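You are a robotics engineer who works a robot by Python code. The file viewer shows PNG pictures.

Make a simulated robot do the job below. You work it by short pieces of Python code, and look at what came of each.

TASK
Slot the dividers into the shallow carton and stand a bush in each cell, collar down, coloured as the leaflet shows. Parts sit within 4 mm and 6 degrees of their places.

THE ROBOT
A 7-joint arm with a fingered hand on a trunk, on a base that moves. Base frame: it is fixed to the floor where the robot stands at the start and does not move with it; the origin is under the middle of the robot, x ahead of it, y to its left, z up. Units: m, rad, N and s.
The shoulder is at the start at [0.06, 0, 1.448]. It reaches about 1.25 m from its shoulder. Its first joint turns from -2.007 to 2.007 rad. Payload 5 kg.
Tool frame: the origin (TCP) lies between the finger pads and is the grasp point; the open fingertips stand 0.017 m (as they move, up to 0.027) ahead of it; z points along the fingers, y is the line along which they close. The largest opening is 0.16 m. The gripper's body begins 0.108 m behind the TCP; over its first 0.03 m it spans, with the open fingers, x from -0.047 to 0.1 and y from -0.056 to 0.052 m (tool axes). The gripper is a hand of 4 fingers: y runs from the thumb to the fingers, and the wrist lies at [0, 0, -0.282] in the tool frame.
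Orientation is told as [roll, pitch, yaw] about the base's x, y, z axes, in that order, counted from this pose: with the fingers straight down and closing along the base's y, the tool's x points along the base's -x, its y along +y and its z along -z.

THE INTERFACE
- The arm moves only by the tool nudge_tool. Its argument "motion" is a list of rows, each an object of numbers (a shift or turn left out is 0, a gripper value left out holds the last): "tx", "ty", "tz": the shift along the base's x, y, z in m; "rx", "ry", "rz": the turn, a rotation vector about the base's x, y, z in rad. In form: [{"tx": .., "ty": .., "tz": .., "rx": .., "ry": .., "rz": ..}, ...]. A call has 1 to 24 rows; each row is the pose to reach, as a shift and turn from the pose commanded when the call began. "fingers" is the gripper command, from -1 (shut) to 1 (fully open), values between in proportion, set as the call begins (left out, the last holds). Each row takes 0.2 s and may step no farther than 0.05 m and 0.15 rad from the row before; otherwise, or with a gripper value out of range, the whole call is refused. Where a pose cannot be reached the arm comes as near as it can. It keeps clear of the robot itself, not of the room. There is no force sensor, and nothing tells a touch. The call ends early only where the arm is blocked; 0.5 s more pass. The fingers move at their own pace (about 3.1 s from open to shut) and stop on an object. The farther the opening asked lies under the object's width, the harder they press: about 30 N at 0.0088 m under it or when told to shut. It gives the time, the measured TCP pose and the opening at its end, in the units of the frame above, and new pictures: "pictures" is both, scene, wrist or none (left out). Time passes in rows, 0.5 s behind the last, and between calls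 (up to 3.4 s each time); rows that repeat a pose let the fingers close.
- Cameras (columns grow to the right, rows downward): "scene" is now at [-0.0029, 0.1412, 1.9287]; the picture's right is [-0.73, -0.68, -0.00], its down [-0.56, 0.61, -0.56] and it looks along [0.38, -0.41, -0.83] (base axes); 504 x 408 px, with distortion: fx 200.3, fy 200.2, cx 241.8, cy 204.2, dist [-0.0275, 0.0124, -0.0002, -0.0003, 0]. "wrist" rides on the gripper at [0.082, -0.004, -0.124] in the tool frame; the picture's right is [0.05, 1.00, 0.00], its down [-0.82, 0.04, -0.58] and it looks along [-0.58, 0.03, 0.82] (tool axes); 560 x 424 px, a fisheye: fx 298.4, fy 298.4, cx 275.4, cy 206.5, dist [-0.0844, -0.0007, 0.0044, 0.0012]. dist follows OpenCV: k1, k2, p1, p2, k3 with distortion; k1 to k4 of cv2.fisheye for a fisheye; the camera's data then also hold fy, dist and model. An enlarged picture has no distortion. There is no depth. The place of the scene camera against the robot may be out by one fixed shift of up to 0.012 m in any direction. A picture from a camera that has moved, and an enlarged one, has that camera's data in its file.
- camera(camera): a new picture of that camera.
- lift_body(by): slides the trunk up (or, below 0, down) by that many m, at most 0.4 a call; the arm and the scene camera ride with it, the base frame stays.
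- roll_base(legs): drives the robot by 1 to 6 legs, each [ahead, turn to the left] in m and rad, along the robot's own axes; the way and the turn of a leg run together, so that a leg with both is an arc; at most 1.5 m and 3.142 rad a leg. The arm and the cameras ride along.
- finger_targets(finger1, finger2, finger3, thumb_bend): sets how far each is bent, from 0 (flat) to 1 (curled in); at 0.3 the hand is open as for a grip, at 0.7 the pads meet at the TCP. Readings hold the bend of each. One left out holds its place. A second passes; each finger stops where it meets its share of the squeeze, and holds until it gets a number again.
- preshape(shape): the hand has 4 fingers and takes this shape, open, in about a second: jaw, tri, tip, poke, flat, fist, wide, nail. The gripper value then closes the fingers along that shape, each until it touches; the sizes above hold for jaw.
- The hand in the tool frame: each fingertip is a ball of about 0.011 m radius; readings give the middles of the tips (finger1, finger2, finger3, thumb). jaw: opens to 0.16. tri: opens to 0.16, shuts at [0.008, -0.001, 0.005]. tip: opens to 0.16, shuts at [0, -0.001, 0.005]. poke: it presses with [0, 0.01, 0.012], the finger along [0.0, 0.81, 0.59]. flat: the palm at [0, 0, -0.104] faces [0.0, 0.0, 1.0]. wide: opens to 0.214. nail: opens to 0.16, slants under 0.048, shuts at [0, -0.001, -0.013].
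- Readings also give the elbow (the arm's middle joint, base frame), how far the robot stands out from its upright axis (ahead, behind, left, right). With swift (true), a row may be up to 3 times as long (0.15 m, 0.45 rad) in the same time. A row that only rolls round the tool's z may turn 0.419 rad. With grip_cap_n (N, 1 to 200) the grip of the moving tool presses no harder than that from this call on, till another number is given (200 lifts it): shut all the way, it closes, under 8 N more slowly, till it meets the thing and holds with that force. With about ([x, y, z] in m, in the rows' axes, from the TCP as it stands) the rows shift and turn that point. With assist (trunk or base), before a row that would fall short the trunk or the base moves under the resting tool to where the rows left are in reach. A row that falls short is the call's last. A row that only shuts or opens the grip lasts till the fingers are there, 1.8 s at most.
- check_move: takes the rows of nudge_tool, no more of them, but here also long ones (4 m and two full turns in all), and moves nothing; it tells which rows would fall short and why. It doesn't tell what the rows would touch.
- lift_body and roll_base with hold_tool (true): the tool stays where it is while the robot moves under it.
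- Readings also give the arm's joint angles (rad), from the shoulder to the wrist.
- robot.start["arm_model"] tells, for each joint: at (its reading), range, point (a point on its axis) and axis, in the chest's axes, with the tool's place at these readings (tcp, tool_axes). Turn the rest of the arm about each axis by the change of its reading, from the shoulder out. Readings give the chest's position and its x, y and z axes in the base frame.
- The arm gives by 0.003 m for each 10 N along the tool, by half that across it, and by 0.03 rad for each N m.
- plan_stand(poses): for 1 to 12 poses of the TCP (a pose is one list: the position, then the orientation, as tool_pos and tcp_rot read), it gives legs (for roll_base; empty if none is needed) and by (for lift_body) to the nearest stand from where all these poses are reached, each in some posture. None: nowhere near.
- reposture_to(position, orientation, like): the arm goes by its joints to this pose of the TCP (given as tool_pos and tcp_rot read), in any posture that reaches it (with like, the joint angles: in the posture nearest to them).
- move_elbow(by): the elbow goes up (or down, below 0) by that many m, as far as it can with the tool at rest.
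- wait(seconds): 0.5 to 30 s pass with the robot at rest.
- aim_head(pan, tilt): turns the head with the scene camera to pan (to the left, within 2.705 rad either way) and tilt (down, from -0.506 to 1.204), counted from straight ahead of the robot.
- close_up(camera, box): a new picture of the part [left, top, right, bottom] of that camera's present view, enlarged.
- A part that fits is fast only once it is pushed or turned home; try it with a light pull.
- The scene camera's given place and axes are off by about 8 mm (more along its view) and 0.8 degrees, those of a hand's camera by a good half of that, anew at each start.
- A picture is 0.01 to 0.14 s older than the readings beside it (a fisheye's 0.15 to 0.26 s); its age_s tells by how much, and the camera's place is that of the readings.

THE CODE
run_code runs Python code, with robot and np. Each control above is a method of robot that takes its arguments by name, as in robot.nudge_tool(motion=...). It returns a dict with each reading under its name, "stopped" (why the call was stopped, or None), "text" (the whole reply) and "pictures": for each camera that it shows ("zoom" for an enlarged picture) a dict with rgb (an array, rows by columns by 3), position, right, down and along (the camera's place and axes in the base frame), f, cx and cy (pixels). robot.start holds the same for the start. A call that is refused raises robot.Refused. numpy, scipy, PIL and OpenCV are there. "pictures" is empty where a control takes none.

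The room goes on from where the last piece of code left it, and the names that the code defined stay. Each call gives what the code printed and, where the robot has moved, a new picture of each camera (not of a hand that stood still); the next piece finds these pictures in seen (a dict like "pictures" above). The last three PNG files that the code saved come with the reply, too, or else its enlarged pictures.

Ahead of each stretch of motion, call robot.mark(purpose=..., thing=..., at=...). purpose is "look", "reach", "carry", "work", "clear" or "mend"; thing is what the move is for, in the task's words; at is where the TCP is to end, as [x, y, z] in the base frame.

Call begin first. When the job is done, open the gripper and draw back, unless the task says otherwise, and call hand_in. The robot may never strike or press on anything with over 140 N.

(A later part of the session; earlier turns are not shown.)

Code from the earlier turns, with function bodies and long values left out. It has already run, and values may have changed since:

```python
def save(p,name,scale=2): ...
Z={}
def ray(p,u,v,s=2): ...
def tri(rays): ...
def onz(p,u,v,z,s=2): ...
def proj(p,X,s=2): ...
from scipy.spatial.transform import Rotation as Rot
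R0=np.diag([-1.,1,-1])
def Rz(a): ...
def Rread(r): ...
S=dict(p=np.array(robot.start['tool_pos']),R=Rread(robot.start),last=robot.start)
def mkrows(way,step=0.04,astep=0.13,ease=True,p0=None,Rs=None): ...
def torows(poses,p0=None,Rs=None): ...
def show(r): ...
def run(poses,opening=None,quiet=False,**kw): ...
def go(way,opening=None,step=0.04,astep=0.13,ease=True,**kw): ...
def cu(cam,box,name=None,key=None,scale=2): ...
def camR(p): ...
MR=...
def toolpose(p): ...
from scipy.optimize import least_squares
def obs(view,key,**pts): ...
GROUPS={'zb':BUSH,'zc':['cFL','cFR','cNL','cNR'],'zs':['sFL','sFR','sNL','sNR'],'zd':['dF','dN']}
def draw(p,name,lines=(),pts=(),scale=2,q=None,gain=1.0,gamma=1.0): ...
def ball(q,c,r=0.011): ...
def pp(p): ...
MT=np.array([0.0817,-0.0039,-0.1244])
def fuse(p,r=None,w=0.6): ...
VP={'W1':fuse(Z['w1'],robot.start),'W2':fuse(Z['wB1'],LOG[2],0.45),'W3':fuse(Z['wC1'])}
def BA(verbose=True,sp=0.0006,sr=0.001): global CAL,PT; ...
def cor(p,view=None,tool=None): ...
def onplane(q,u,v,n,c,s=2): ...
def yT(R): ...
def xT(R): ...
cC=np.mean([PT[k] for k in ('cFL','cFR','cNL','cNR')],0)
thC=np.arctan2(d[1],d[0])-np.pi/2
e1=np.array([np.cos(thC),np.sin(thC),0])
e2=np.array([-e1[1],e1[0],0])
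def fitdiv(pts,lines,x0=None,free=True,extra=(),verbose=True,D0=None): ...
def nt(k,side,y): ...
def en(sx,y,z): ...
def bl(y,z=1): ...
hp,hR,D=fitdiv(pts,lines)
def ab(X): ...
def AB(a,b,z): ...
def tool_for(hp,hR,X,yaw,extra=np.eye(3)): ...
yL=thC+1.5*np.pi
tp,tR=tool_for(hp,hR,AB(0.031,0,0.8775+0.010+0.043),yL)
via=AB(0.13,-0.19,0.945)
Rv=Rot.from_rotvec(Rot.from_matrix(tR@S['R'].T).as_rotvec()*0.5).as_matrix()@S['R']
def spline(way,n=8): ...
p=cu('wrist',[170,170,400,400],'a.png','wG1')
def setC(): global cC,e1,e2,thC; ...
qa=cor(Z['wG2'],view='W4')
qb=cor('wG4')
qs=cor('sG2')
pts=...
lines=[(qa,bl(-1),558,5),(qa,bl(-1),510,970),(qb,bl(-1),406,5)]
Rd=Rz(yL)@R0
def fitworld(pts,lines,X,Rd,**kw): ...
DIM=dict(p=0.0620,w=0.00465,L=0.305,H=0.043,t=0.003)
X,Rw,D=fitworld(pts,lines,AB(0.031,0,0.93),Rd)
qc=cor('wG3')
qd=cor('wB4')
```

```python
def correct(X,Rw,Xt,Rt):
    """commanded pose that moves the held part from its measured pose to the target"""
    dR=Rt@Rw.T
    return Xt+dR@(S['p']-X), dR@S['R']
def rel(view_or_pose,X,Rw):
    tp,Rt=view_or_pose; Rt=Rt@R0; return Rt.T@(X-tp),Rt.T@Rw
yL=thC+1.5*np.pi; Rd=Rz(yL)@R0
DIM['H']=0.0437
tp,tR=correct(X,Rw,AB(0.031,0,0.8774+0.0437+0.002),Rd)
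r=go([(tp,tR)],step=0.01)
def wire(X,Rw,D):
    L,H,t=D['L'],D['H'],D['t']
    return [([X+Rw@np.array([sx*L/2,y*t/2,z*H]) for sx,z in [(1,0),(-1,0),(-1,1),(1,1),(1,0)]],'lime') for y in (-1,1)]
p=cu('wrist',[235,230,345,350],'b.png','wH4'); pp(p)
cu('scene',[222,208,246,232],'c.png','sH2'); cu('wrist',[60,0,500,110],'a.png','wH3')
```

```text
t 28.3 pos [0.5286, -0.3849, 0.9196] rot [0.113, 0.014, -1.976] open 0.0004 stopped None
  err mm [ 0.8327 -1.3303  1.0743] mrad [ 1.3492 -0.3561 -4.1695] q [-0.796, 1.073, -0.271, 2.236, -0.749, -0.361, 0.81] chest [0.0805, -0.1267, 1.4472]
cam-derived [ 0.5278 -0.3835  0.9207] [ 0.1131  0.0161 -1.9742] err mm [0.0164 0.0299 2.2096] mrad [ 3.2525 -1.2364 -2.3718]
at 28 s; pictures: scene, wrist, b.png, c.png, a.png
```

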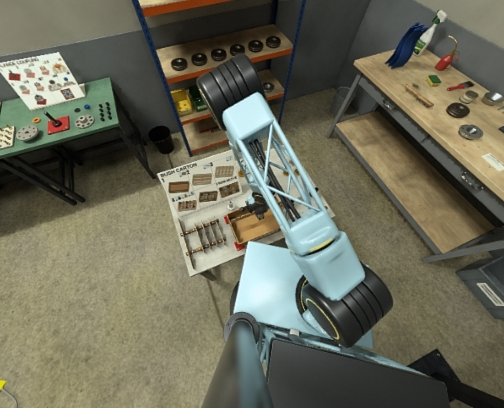

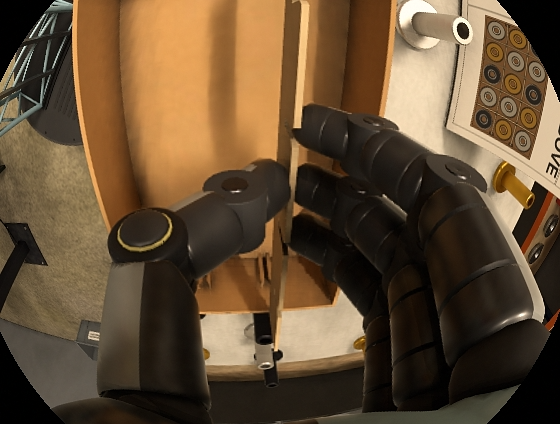

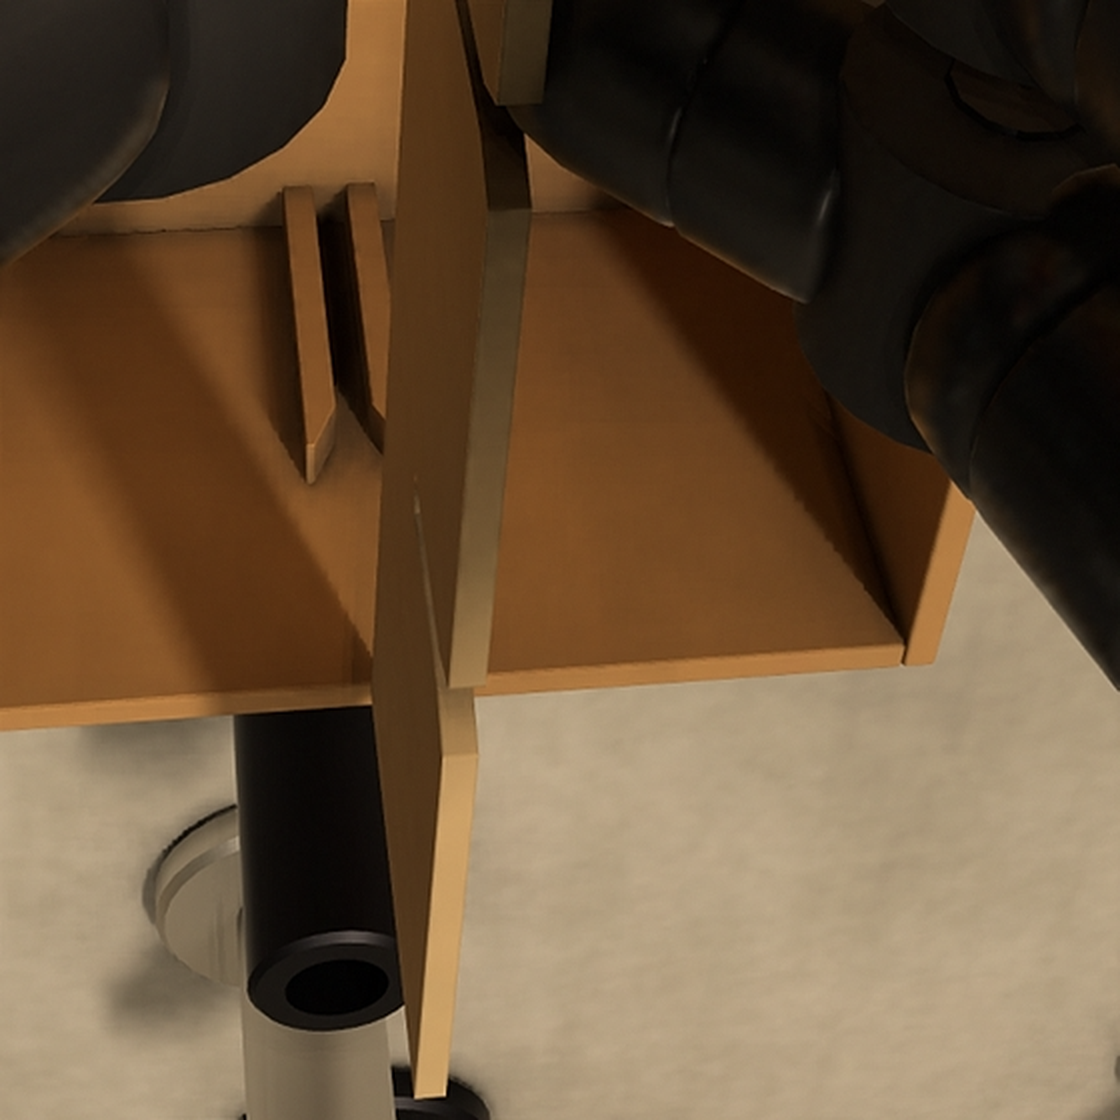

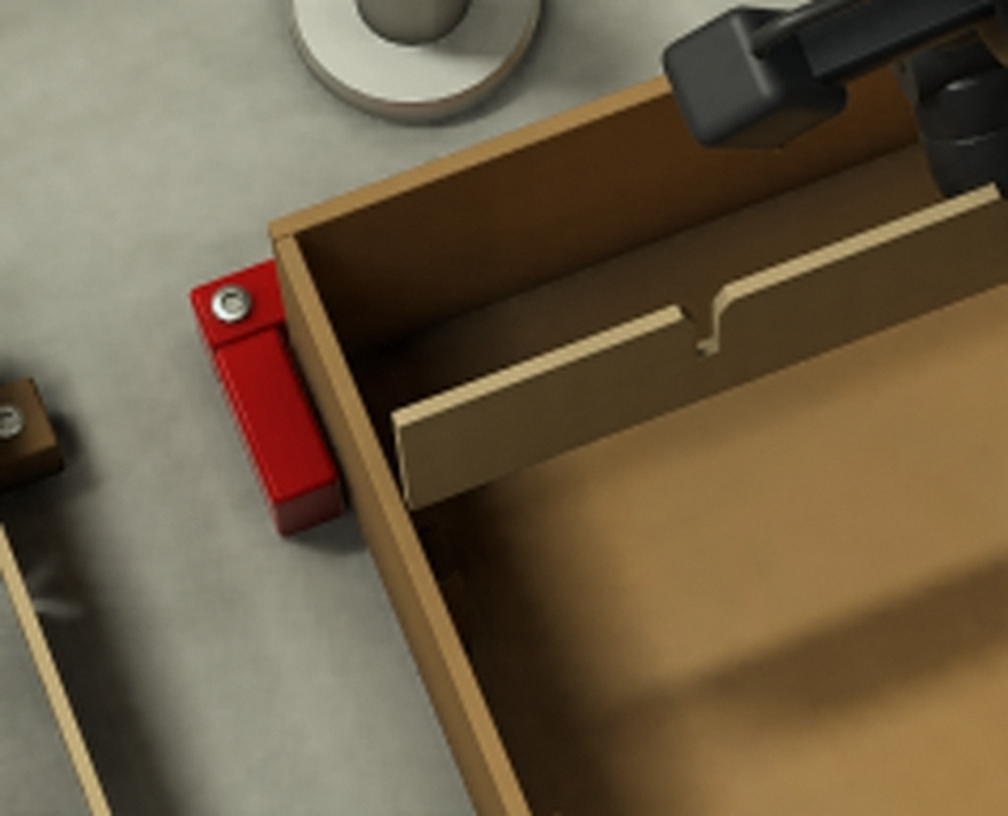

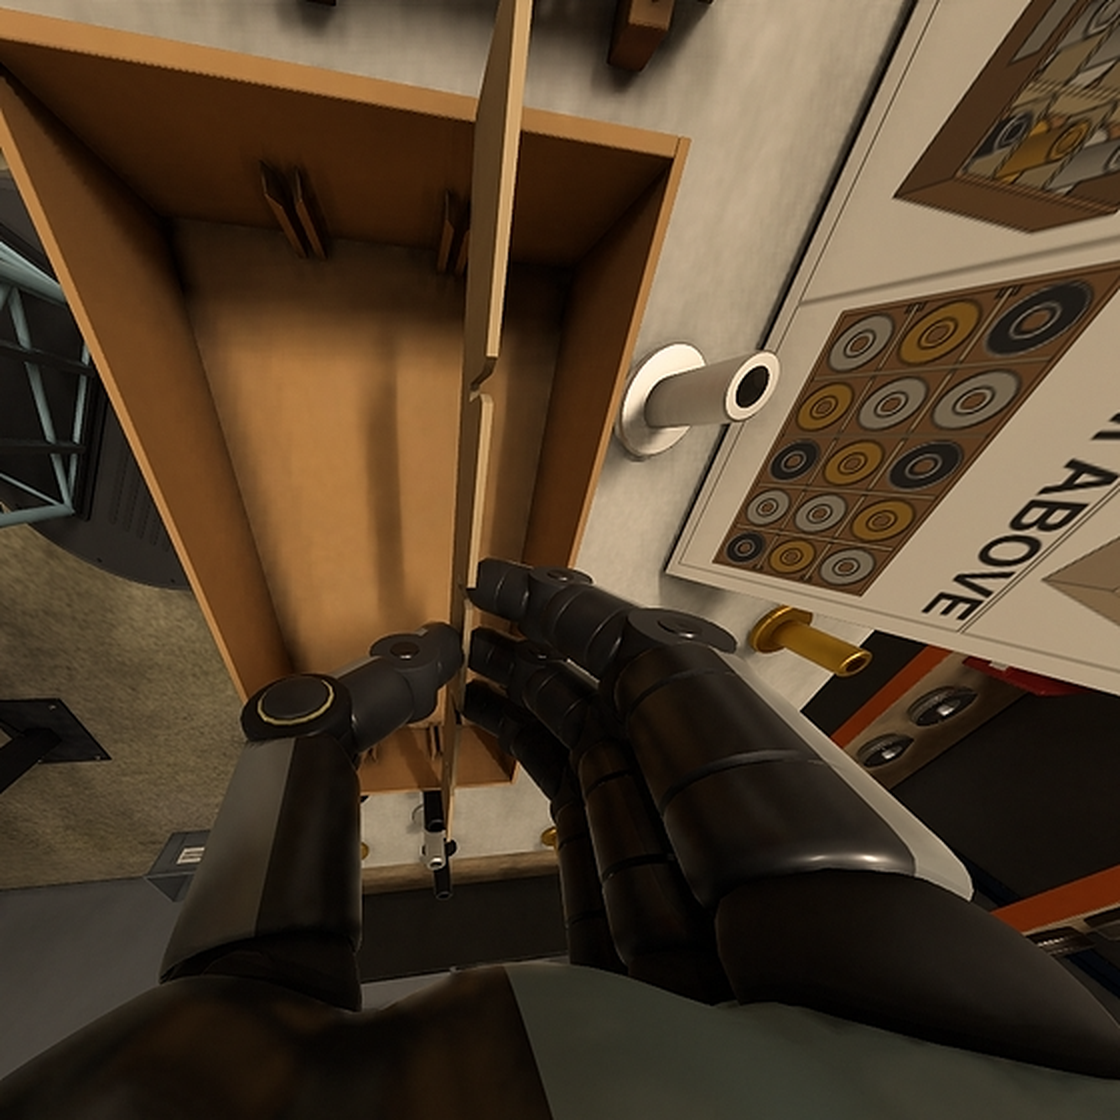

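```python
hp,hR=rel((lambda q:(lambda Rt:(q['position']-Rt@(MT+MR@CAL['W'][:3]),Rt@R0.T))(camR(q)@(MR@Rot.from_rotvec(CAL['W'][3:]).as_matrix()).T))(cor('wG4')),X,Rw)
print(hp,np.degrees(Rot.from_matrix(hR).as_rotvec()))
def locate(items,sp=0.0007,sr=0.0012,verbose=True):
    """items: (pic, world point or (point,dir), u,v) -> tool pose"""
    tp,Rt=fuse(items[0][0]); RS=[(ray(cor(p,tool='T'),u,v),P,max(0.7/p['f'],0.0005)) for p,P,u,v in items]
    def F(x):
        R=Rot.from_rotvec(x[3:]).as_matrix()@Rt@R0; t=tp+x[:3]; res=[]
        for (o,d),P,s in RS:
            o=t+R@o; d=R@d
            if isinstance(P,tuple): n=np.cross(P[0]-o,P[1]); D_=np.linalg.norm(n); res.append(n@d/D_/np.hypot(s,0.0002/D_))
            else: w=P-o; D_=np.linalg.norm(w); res+=list(np.cross(w/D_,d)/np.hypot(s,0.0002/D_))
        return np.array(res+list(x[:3]/sp)+list(x[3:]/sr))
    s=least_squares(F,np.zeros(6),x_scale=1e-3)
    if verbose: print('locate d',s.x*1000,'max res',np.abs(s.fun).max())
    return tp+s.x[:3],Rot.from_rotvec(s.x[3:]).as_matrix()@Rt
def held(pose,hp,hR,D,pr=True):
    X=pose[0]+pose[1]@R0@hp; Rw=pose[1]@R0@hR
    if pr:
        for sx in (1,-1): print('end',sx,'top',ab(X+Rw@np.array([sx*D['L']/2,0,0])),'bottom',ab(X+Rw@np.array([sx*D['L']/2,0,D['H']])))
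    return X,Rw
pose=locate([(Z['wH4'],PT['cFR'],934,663),(Z['wH4'],PT['M'],337,987),(Z['wH3'],PT['J'],752,386),(Z['wH3'],PT['cFL'],691,138),(Z['wH3'],PT['A'],855,662)])
X,Rw=held(pose,hp,hR,DIM)
```

```text
[-0.0037  0.0012 -0.0039] [ 6.4052 -0.7504 -0.2173]
locate d [-0.5404  0.8156 -0.3512  0.29   -0.0056 -0.0512] max res 1.1651908107116256
end 1 top [0.0316 0.1529 0.9239] bottom [0.0316 0.153  0.8802]
end -1 top [ 0.0313 -0.1521  0.9233] bottom [ 0.0314 -0.152   0.8796]
at 28 s; pictures: none, as the robot has not moved
```

```python
q=cor(Z['wH4'],tool=pose); print('rib tip',ab(onplane(q,310,445,e2,cC@e2-0.1475)),'rib foot',ab(onplane(q,298,186,e2,cC@e2-0.1475)),'wall foot',ab(onplane(q,200,230,e2,cC@e2-0.1534)))
r=go([(S['p']-0.0003*e2-0.0003*e1-[0,0,0.028],S['R'])],step=0.008)
p=cu('wrist',[235,230,345,350],'b.png','wI4'); pp(p)
cu('scene',[222,208,246,232],'c.png','sI2'); cu('wrist',[60,0,500,110],'a.png','wI3')
```

```text
rib tip [ 0.0254 -0.1475  0.8486] rib foot [ 0.0271 -0.1475  0.8049] wall foot [ 0.0139 -0.1534  0.8062]
t 29.5 pos [0.5269, -0.3824, 0.8906] rot [0.113, 0.014, -1.976] open 0.0004 stopped None
  err mm [-0.4741  1.3289  0.0743] mrad [ 1.3492 -0.3561 -4.1695] q [-0.808, 1.141, -0.276, 2.203, -0.709, -0.393, 0.794] chest [0.0807, -0.1267, 1.4472]
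cam-derived [ 0.5272 -0.3828  0.8903] [ 0.1117  0.014  -1.9759] err mm [-0.1816  0.9396 -0.2465] mrad [ 1.8421  0.8106 -4.0661]
at 30 s; pictures: scene, wrist, b.png, c.png, a.png
```

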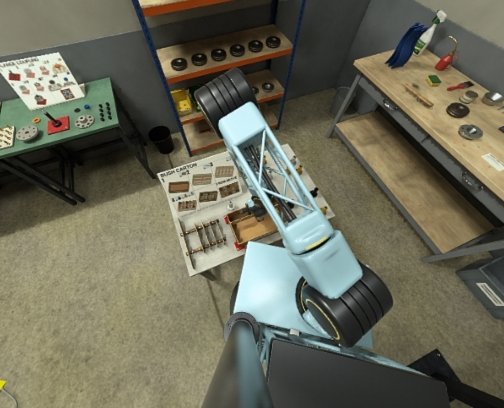

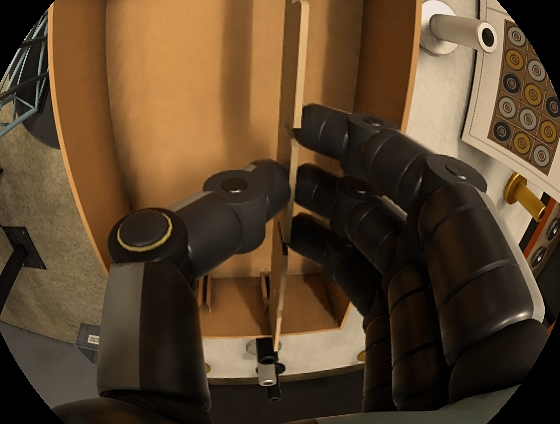

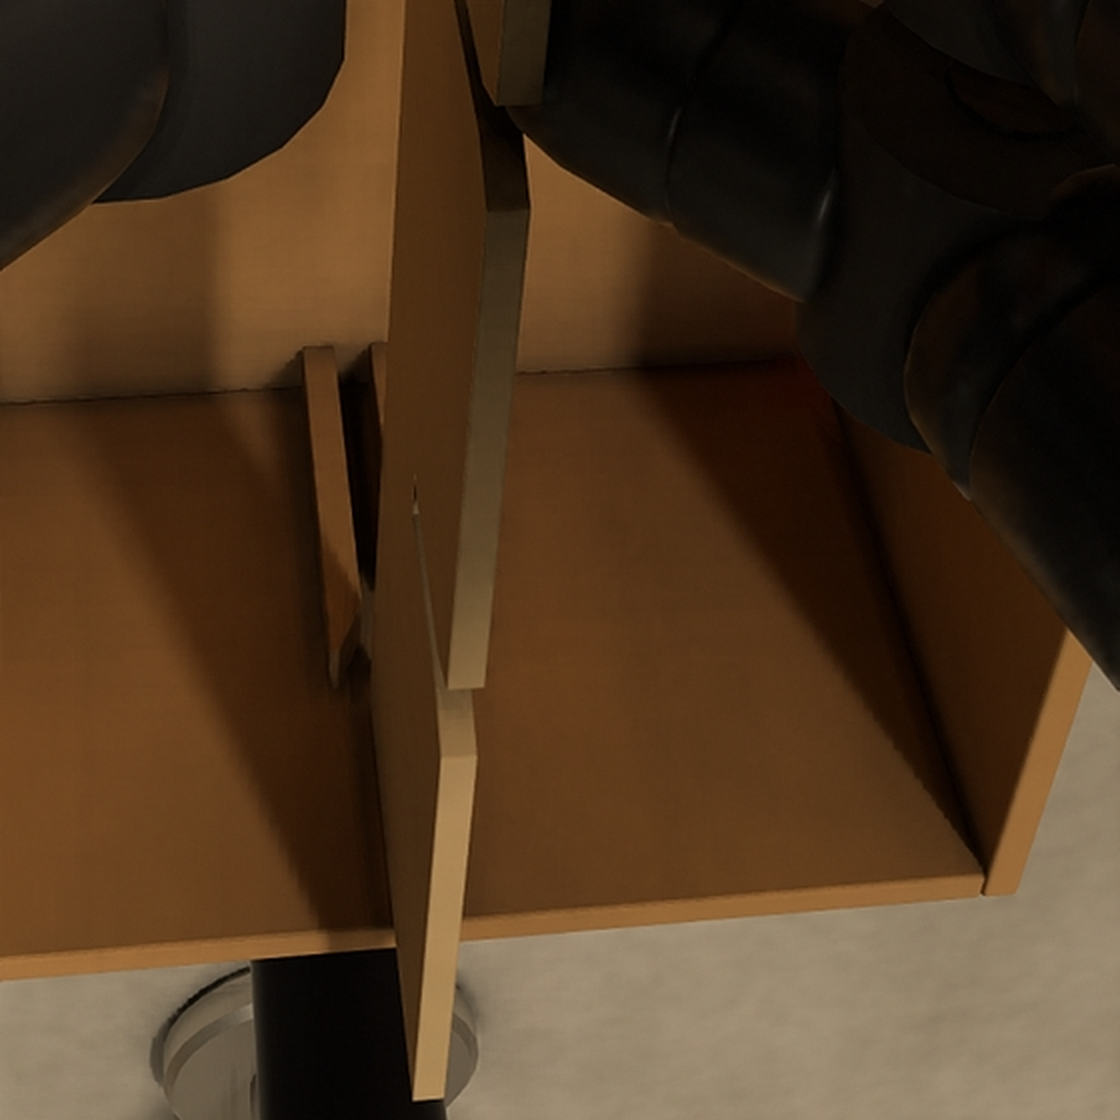

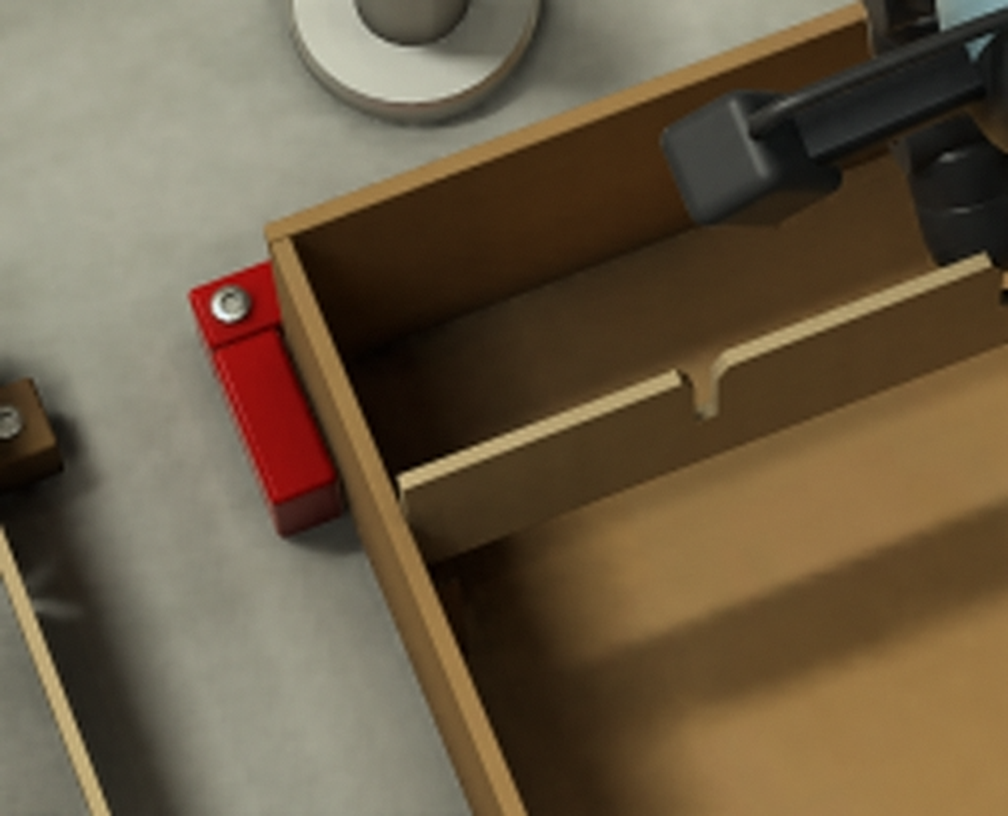

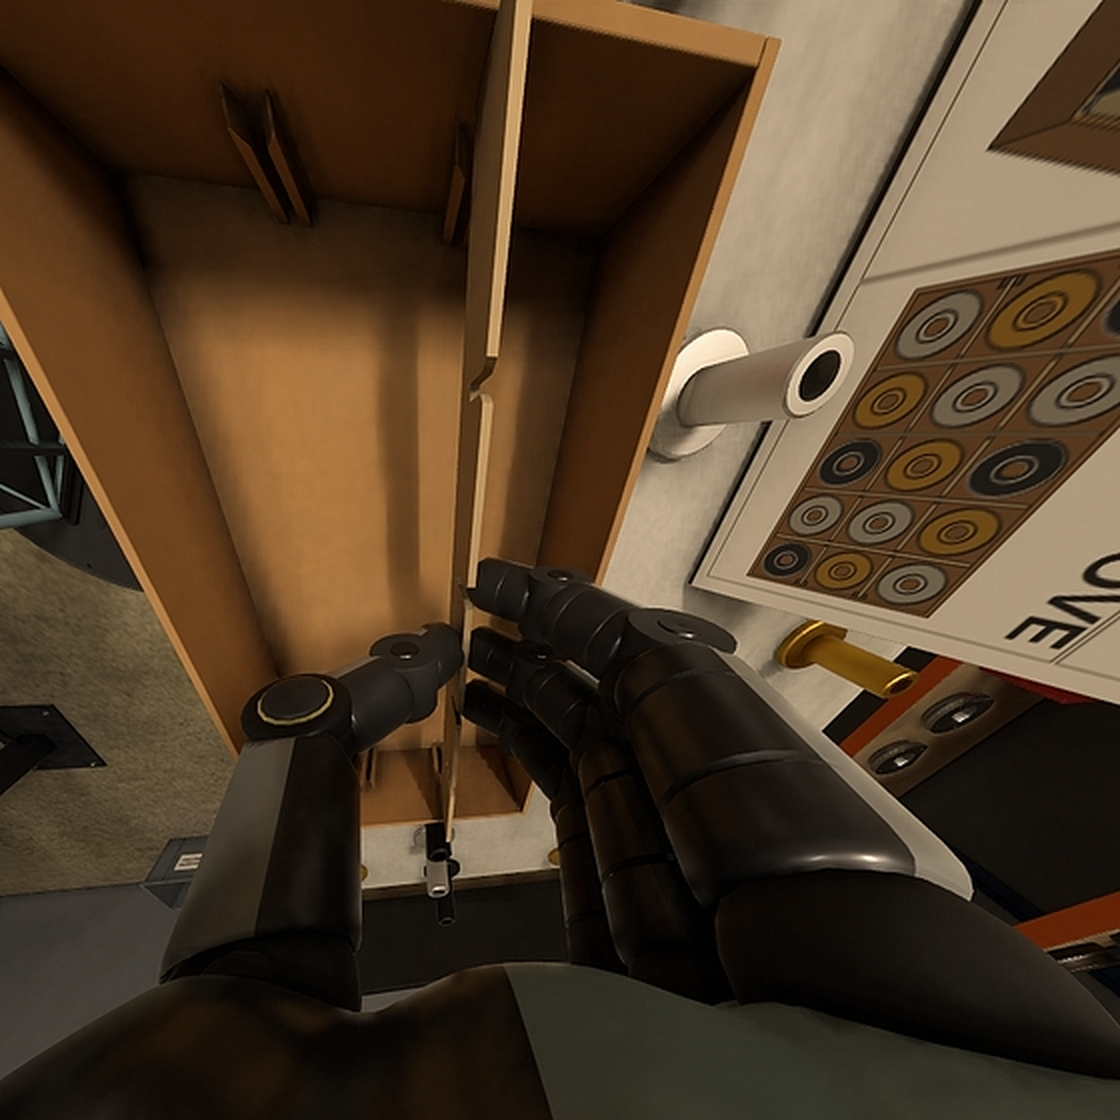

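```python
pose=locate([(Z['wI4'],PT['cFR'],1018,892),(Z['wI3'],PT['J'],819,375),(Z['wI3'],PT['cFL'],781,40),(Z['wI3'],PT['A'],899,683)])
X,Rw=held(pose,hp,hR,DIM)
a,b,z=ab(X)
dz=z-DIM['H']-0.8052
r=go([(S['p']-(a-0.031)*e1-0.7*b*e2-[0,0,dz],S['R'])],step=0.009)
p=cu('wrist',[235,250,365,390],'b.png','wJ4'); pp(p)
cu('scene',[214,180,298,250],'c.png','sJ'); cu('wrist',[60,0,500,110],'a.png','wJ3')
```

```text
locate d [ 0.1697 -0.1036  1.1547 -0.0434 -0.5661 -0.5501] max res 1.6495573446028653
end 1 top [0.0309 0.1535 0.8957] bottom [0.031  0.1536 0.852 ]
end -1 top [ 0.0303 -0.1514  0.8954] bottom [ 0.0303 -0.1514  0.8517]
t 31.4 pos [0.5282, -0.3843, 0.8466] rot [0.115, 0.016, -1.976] open 0.0004 stopped None
  err mm [0.7335 0.2665 2.7271] mrad [ 2.4044 -2.9802 -4.1979] q [-0.829, 1.244, -0.288, 2.136, -0.686, -0.435, 0.806] chest [0.0806, -0.1265, 1.4468]
cam-derived [ 0.5271 -0.3839  0.8454] [ 0.1106  0.0145 -1.9765] err mm [-0.322   0.6982  1.5463] mrad [ 2.7388  1.6068 -4.6771]
at 31 s; pictures: scene, wrist, b.png, c.png, a.png
```

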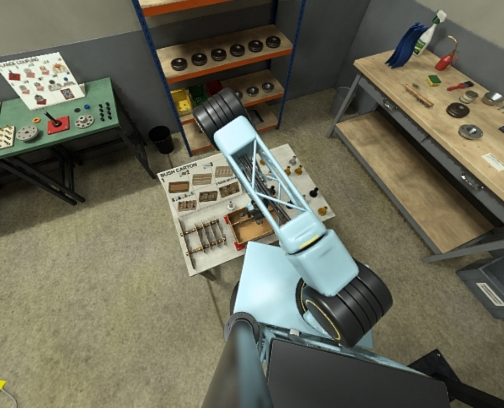

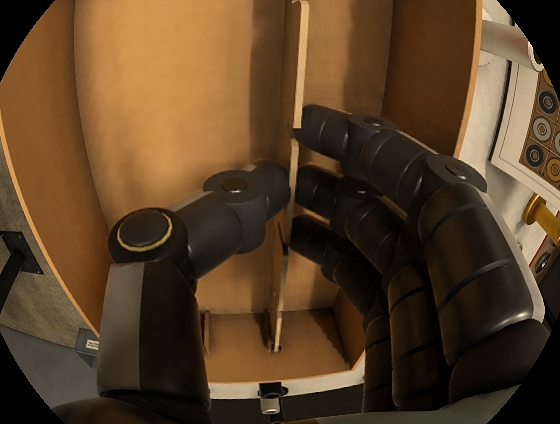

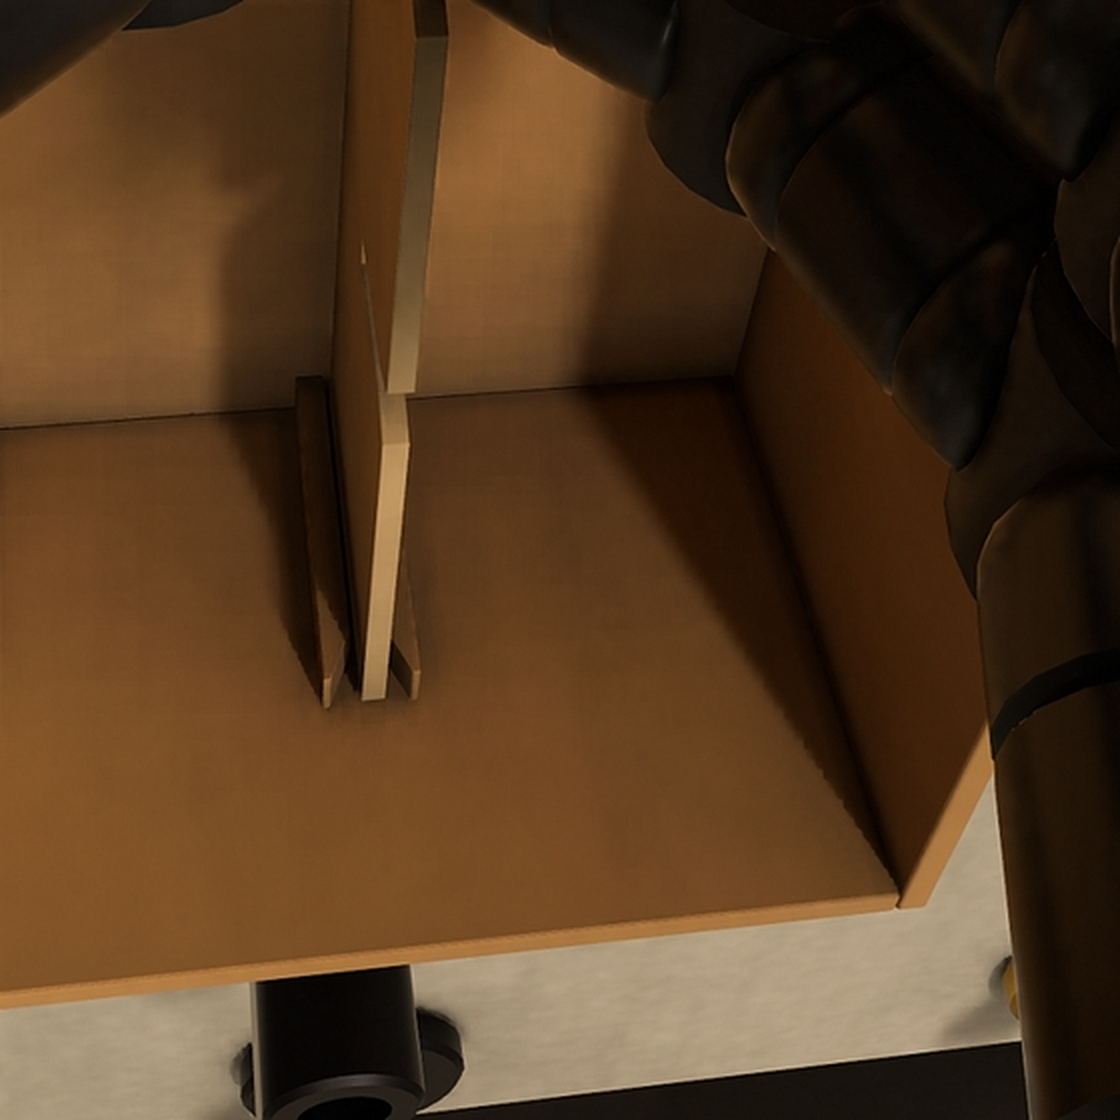

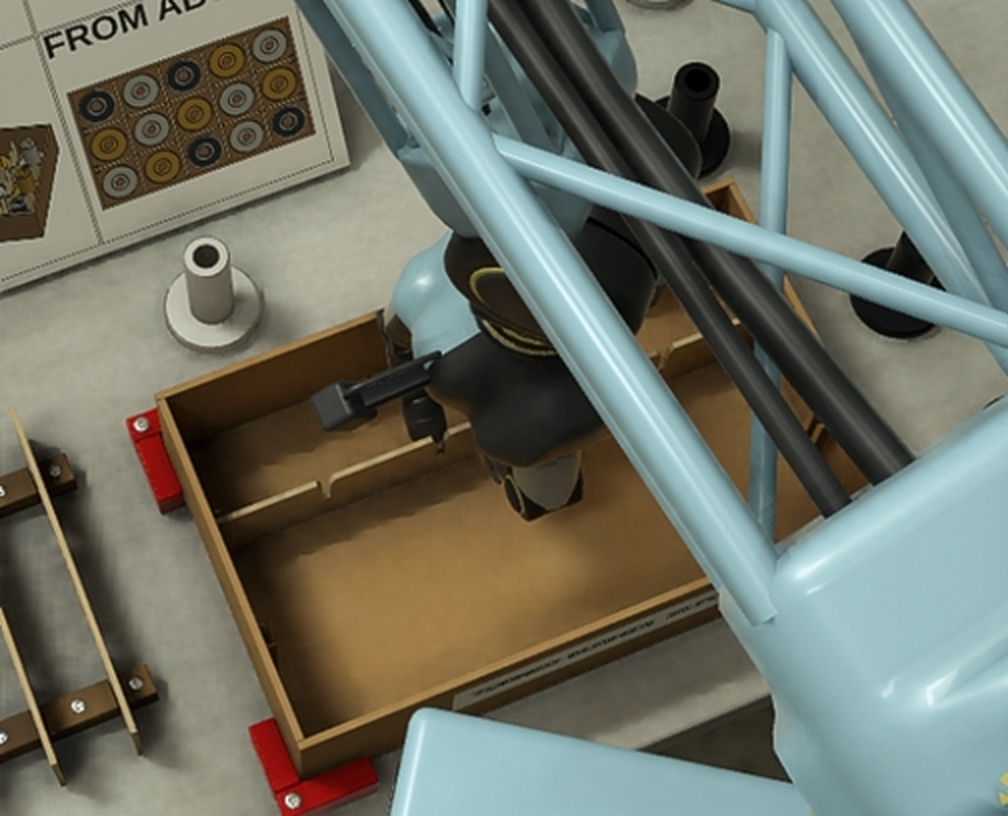

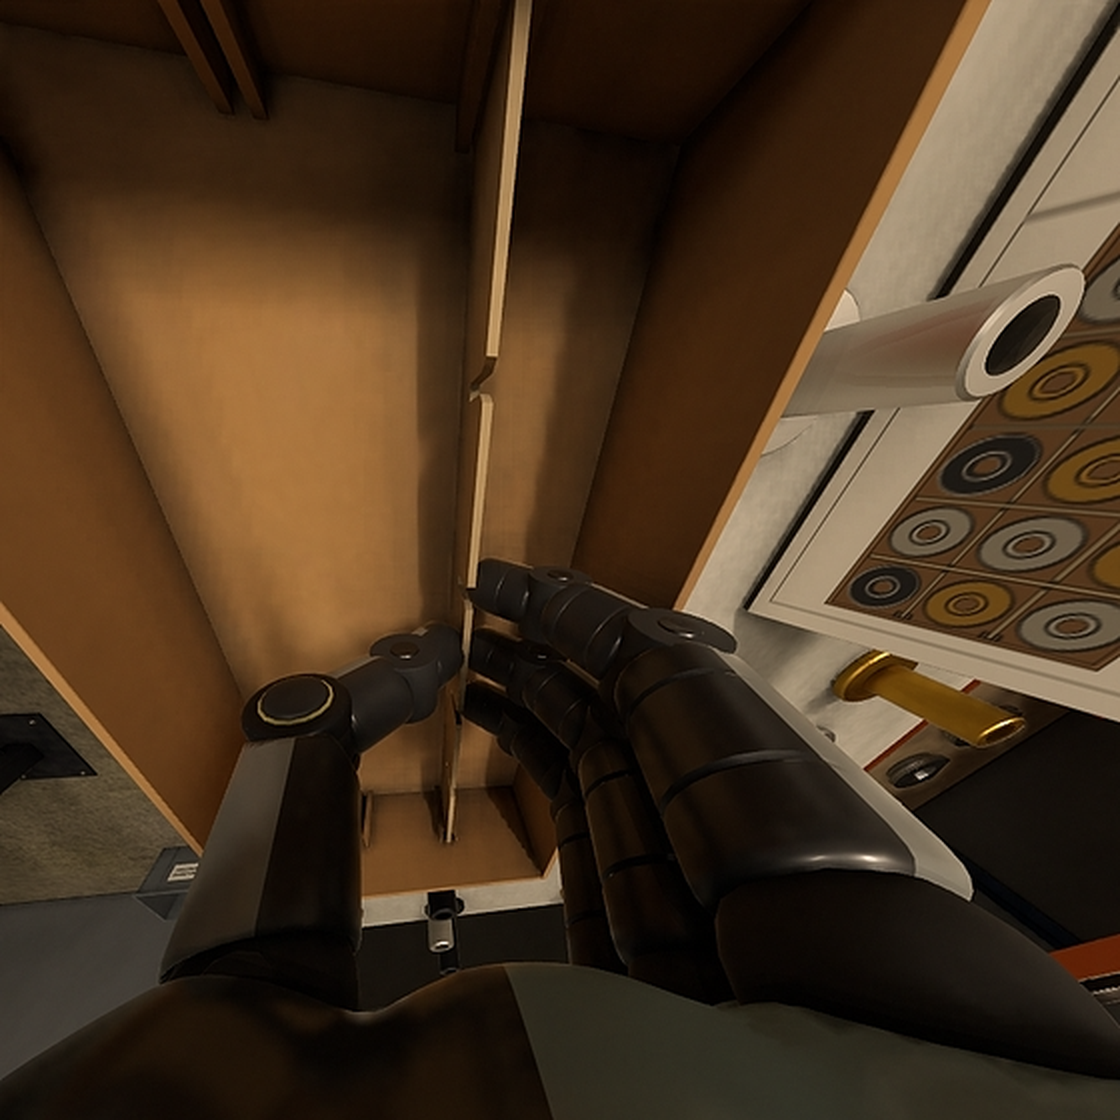

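```python
obs('S2','s2r',LF=(84,237),s1F=(298,294),s1N=(419,670),s2F=(385,262),s2N=(510,634),s3F=(470,229),s3N=(602,598),s4F=(555,198),s4N=(694,564))
obs('S1','rack',LF=(144,137),LN=(316,716),s1F=(355,180),s1N=(465,512),s2F=(441,148),s2N=(557,476),s3F=(526,116),s3N=(648,440),s4F=(611,87),s4N=(738,404))
obs('W2','wB4',LN=(811,935),s1N=(645,821),s2N=(663,759),s3N=(683,690),s1F=(11,802),s2F=(9,740),s3F=(4,671))
obs('W2','wB1',LF=(121,884),s4F=(217,727))
RK=['LF','LN']+['s%d%s'%(i,c) for i in (1,2,3,4) for c in 'FN']
GROUPS['zd']=['dF','dN']+RK
BA(1); setC()
for k in RK: print(k,ab(PT[k]))
cL=(PT['LF']+PT['LN'])/2; d=PT['LF']-PT['LN']; thL=np.arctan2(d[1],d[0]); print(cL,np.degrees(thL),np.linalg.norm(d))
RL=Rz(np.pi+thL)
robot.mark(purpose='clear',thing='long divider',at=(S['p']+[0,0,0.07]).tolist())
r=run([(S['p'],S['R'])],opening=0.018)
up=S['p']+[0,0,0.065]
tgt=cL.copy(); tgt[2]=0.885
robot.mark(purpose='reach',thing='long divider in the rack',at=[float(cL[0]),float(cL[1]),0.841])
def bez(ctrl,Re,n=16,t0=0.0,t1=1.0):
    """Bezier from the present pose through control points; turning between t0 and t1"""
    from math import comb
    C=[S['p']]+[np.array(c,float) for c in ctrl]; m=len(C)-1; rv=Rot.from_matrix(Re@S['R'].T).as_rotvec(); out=[]
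    for t in np.linspace(0,1,n+1)[1:]:
        s=np.clip((t-t0)/(t1-t0),0,1)
        out.append((sum(comb(m,i)*t**i*(1-t)**(m-i)*C[i] for i in range(m+1)),Rot.from_rotvec(rv*s).as_matrix()@S['R']))
    return out
def arc(end,Re,zup,zc,zdown=None,n=14,t0=0.05,t1=0.95):
    """straight up to zup, a rounded flight at about zc, straight down from zdown to the end"""
    from math import comb
    end=np.array(end,float); s=S['p'].copy(); a=s.copy(); a[2]=max(zup,s[2]); b=end.copy(); b[2]=max(zdown if zdown is not None else end[2],end[2])
    a1=a.copy(); a1[2]=max(zc,a[2]); b1=b.copy(); b1[2]=max(zc,b[2]); C=[a,a1,b1,b]
    rv=Rot.from_matrix(Re@S['R'].T).as_rotvec(); out=[(a,S['R'])] if a[2]>s[2]+1e-6 else []
    for t in np.linspace(0,1,n+1)[1:]:
        k=np.clip((t-t0)/(t1-t0),0,1)
        out.append((sum(comb(3,i)*t**i*(1-t)**(3-i)*C[i] for i in range(4)),Rot.from_rotvec(rv*k).as_matrix()@S['R']))
    if b[2]>end[2]+1e-6: out.append((end,Re))
    return out
r=go(arc(tgt,RL,0.905,0.96),step=0.04,astep=0.13)
p=cu('wrist',[150,0,430,200],'a.png','wK1'); pp(p); cu('wrist',[170,200,400,400],'b.png','wK2')
cu('scene',[214,180,298,250],'c.png','sK')
```

```text
wrist [ -6.5018   1.537    9.9526 -10.4363  -1.8802   2.9687] +- [0.7757 0.5001 1.0123 0.7459 1.6595 2.1795] radii [ 8.9956 11.1026]
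scene [  9.0827 -12.489  -13.0369   1.5398  -5.1955  10.4453]
S1 [ 0.3517 -1.7094 -0.2076 -0.8254  0.437   0.9486]
S2 [ 0.3094  0.3161 -1.0684  0.4765 -0.3187  0.5461]
S4 [ 0.3481  0.0066 -0.1725  0.38   -0.224  -1.2815]
W1 [-0.3011 -0.489  -0.1428 -0.1694 -0.8969  0.5006]
W2 [ 0.1012  0.4982  0.3285  0.35    1.1473 -1.1422]
W3 [-0.2485  0.0246 -0.1261 -0.6293 -0.1359  0.2441]
W4 [ 0.3877  0.2482  0.2468  0.1381 -0.0735  0.5737]
rms 0.7882561835678799 [(('W1', 'w2', 'F'), 2.6)]
sil mm [ 0.2 -0.   0.   0.8  0.3  0.2  0.3  0.4 -0.3 -0.4  1.1  0.9  1.2 -0.2 -0.   0.1 -0.2  0.3 -0.9 -1.1 -0.  -0.6 -0.9  0.8 -1.  -1.3 -0.9]
[ 0.4977 -0.3757  0.8772] -22.9652479893178 [array([0.0951, 0.1575, 0.8772]), array([ 0.0951, -0.157 ,  0.8772]), array([-0.0951,  0.157 ,  0.8772]), array([-0.0951, -0.1574,  0.8772])]
LF [0.1924 0.426  0.8449]
LN [-0.1118  0.4259  0.8449]
s1F [0.1301 0.3453 0.845 ]
s1N [-0.0499  0.3461  0.845 ]
s2F [0.1297 0.3054 0.845 ]
s2N [-0.0498  0.3062  0.8449]
s3F [0.1299 0.2652 0.8449]
s3N [-0.0498  0.2655  0.8449]
s4F [0.1294 0.225  0.8449]
s4N [-0.0504  0.2254  0.8449]
[0.701  0.0007 0.8449] -22.957414386894 0.304199298804286
t 32.7 pos [0.5288, -0.3835, 0.8438] rot [0.113, 0.014, -1.976] open 0.0184 stopped None
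  err mm [ 1.3335  1.0665 -0.0729] mrad [ 1.3492 -0.3561 -4.1695] q [-0.829, 1.248, -0.288, 2.135, -0.684, -0.435, 0.806] chest [0.0807, -0.1267, 1.4468]
t 36.4 pos [0.7023, 0.0038, 0.886] rot [0.005, 0.0, 2.743] open 0.0188 stopped None
  err mm [1.2998 3.062  1.    ] mrad [-4.606   1.9454  2.0898] q [-1.374, 1.162, -0.093, 1.763, 0.354, 0.236, 1.96] chest [0.0808, -0.1264, 1.4467]
cam-derived [0.7038 0.0029 0.8853] [ 0.0038 -0.0002  2.7409] err mm [2.8426 2.1161 0.3328] mrad [-3.4225  1.6767 -0.0529]
at 36 s; pictures: scene, wrist, a.png, b.png, c.png
```

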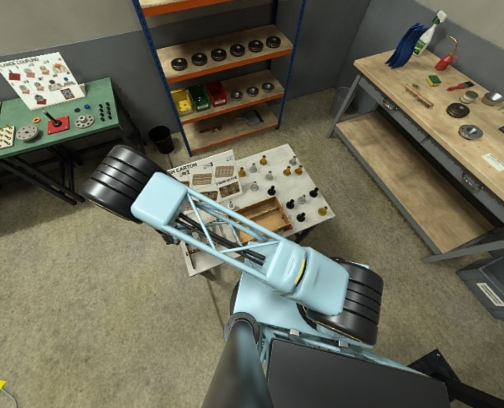

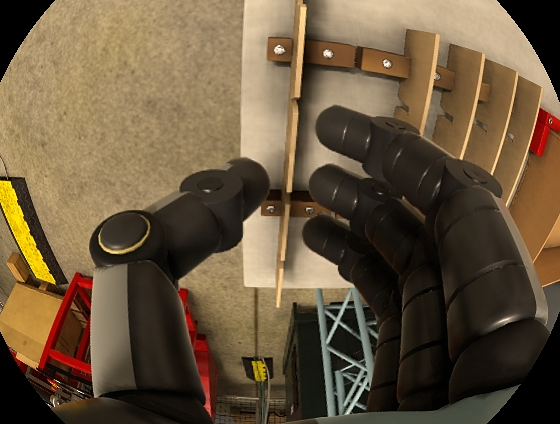

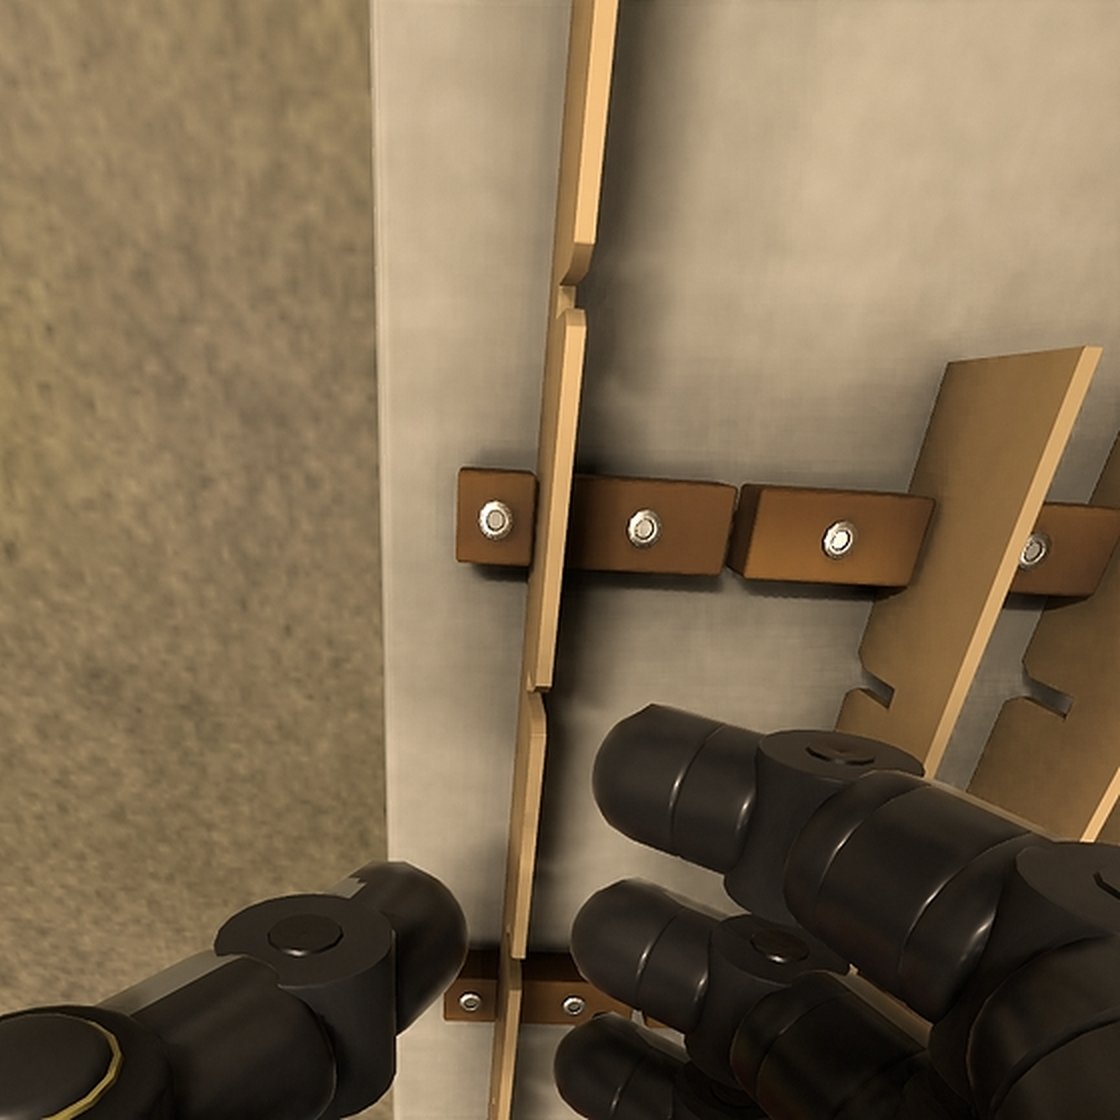

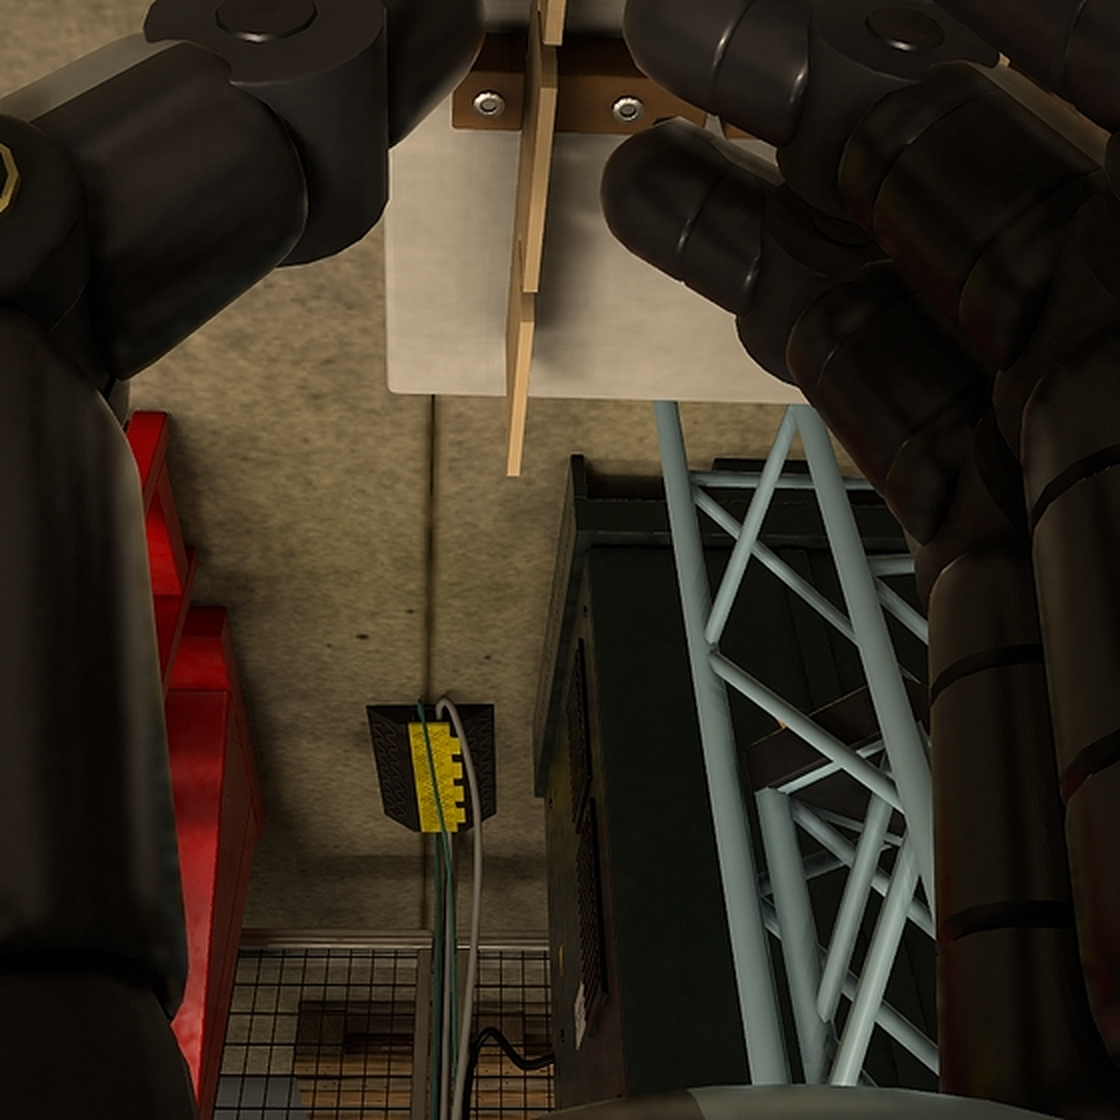

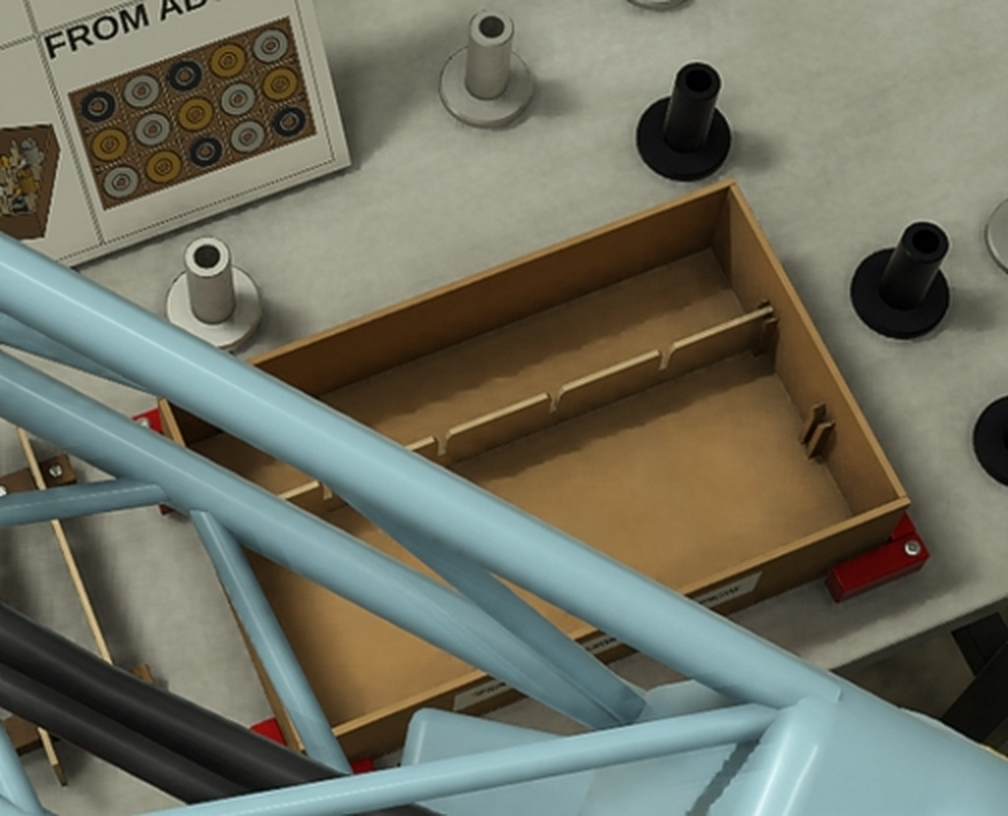

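```python
VP['W5']=fuse(Z['wK1']); obs('W5','wK1',s1F=(1094,347)); obs('W5','wK2',LN=(513,475))
qa=cor(Z['wK1'],tool=VP['W5']); qb=cor(Z['wK2'],tool=VP['W5'])
P=[(onz(q,u,v,0.845),x) for q,u,v,x in [(qa,585,242,0.0977),(qa,576,324,0.0884),(qa,544,686,0.0357),(qa,538,733,0.0264),(qa,518,958,-0.0264),(qb,548,88,-0.0357),(qb,530,291,-0.0884),(qb,513,475,-0.1525)]]
for X_,x in P: print(ab(X_),ab(X_)[0]-x)
print('s1F',ab(onz(qa,1094,347,0.845)),'tool',ab(VP['W5'][0]))
bb=np.polyfit([x for _,x in P],[ab(X_)[1] for X_,_ in P],1); a0=np.mean([ab(X_)[0]-x for X_,x in P[:6]]); print(bb,a0)
gl=AB(a0,bb[1],0.841); RLn=Rz(np.pi+thC+bb[0])
tp,tR=correct(VP['W5'][0],VP['W5'][1],gl-0.0003*yT(RLn),RLn)
r=go([(tp,tR)],step=0.02)
r=run([(S['p'],S['R'])],opening=0.0)
p=cu('wrist',[190,60,400,270],'a.png','wL1'); pp(p); print(ab(fuse(p)[0]),r['fingertips'])
```

```text
[0.137 0.425 0.845] 0.039340833324008215
[0.1279 0.4252 0.845 ] 0.039477992115787786
[0.0747 0.425  0.845 ] 0.03904948057215211
[0.0658 0.4254 0.845 ] 0.03936177382891739
[0.0125 0.4253 0.845 ] 0.03893660260764524
[0.0031 0.4253 0.845 ] 0.038776508828437625
[-0.0494  0.4252  0.845 ] 0.03900400836616228
[-0.1137  0.4253  0.845 ] 0.03877980189362926
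s1F [0.1292 0.3449 0.845 ] tool [0.041  0.4292 0.8857]
[-0.0008  0.4252] 0.03915719854615807
t 37.7 pos [0.6986, -0.0014, 0.8421] rot [-0.001, 0.002, 2.742] open 0.0188 stopped None
  err mm [0.7171 0.4953 1.8477] mrad [-3.9933 -0.3941  3.2587] q [-1.353, 1.241, -0.073, 1.719, 0.363, 0.194, 1.941] chest [0.0798, -0.1258, 1.4469]
t 39.0 pos [0.6986, -0.0016, 0.8423] rot [-0.001, 0.002, 2.74] open 0.0 stopped None
  err mm [0.7171 0.2953 2.0477] mrad [-3.9937 -0.3901  1.2587] q [-1.353, 1.241, -0.073, 1.721, 0.363, 0.192, 1.943] chest [0.0799, -0.1259, 1.4469]
cam-derived [ 0.7002 -0.001   0.843 ] [-0.0011 -0.0003  2.7406] err mm [2.2963 0.9304 2.766 ] mrad [-3.0316  1.6709  1.8801]
[0.0395 0.4233 0.8426] [[0.0299, 0.0091, 0.0073], [-0.0001, 0.0088, 0.0058], [-0.0297, 0.0086, 0.0058], [0.0004, -0.0144, 0.0034]]
at 39 s; pictures: scene, wrist, a.png
```

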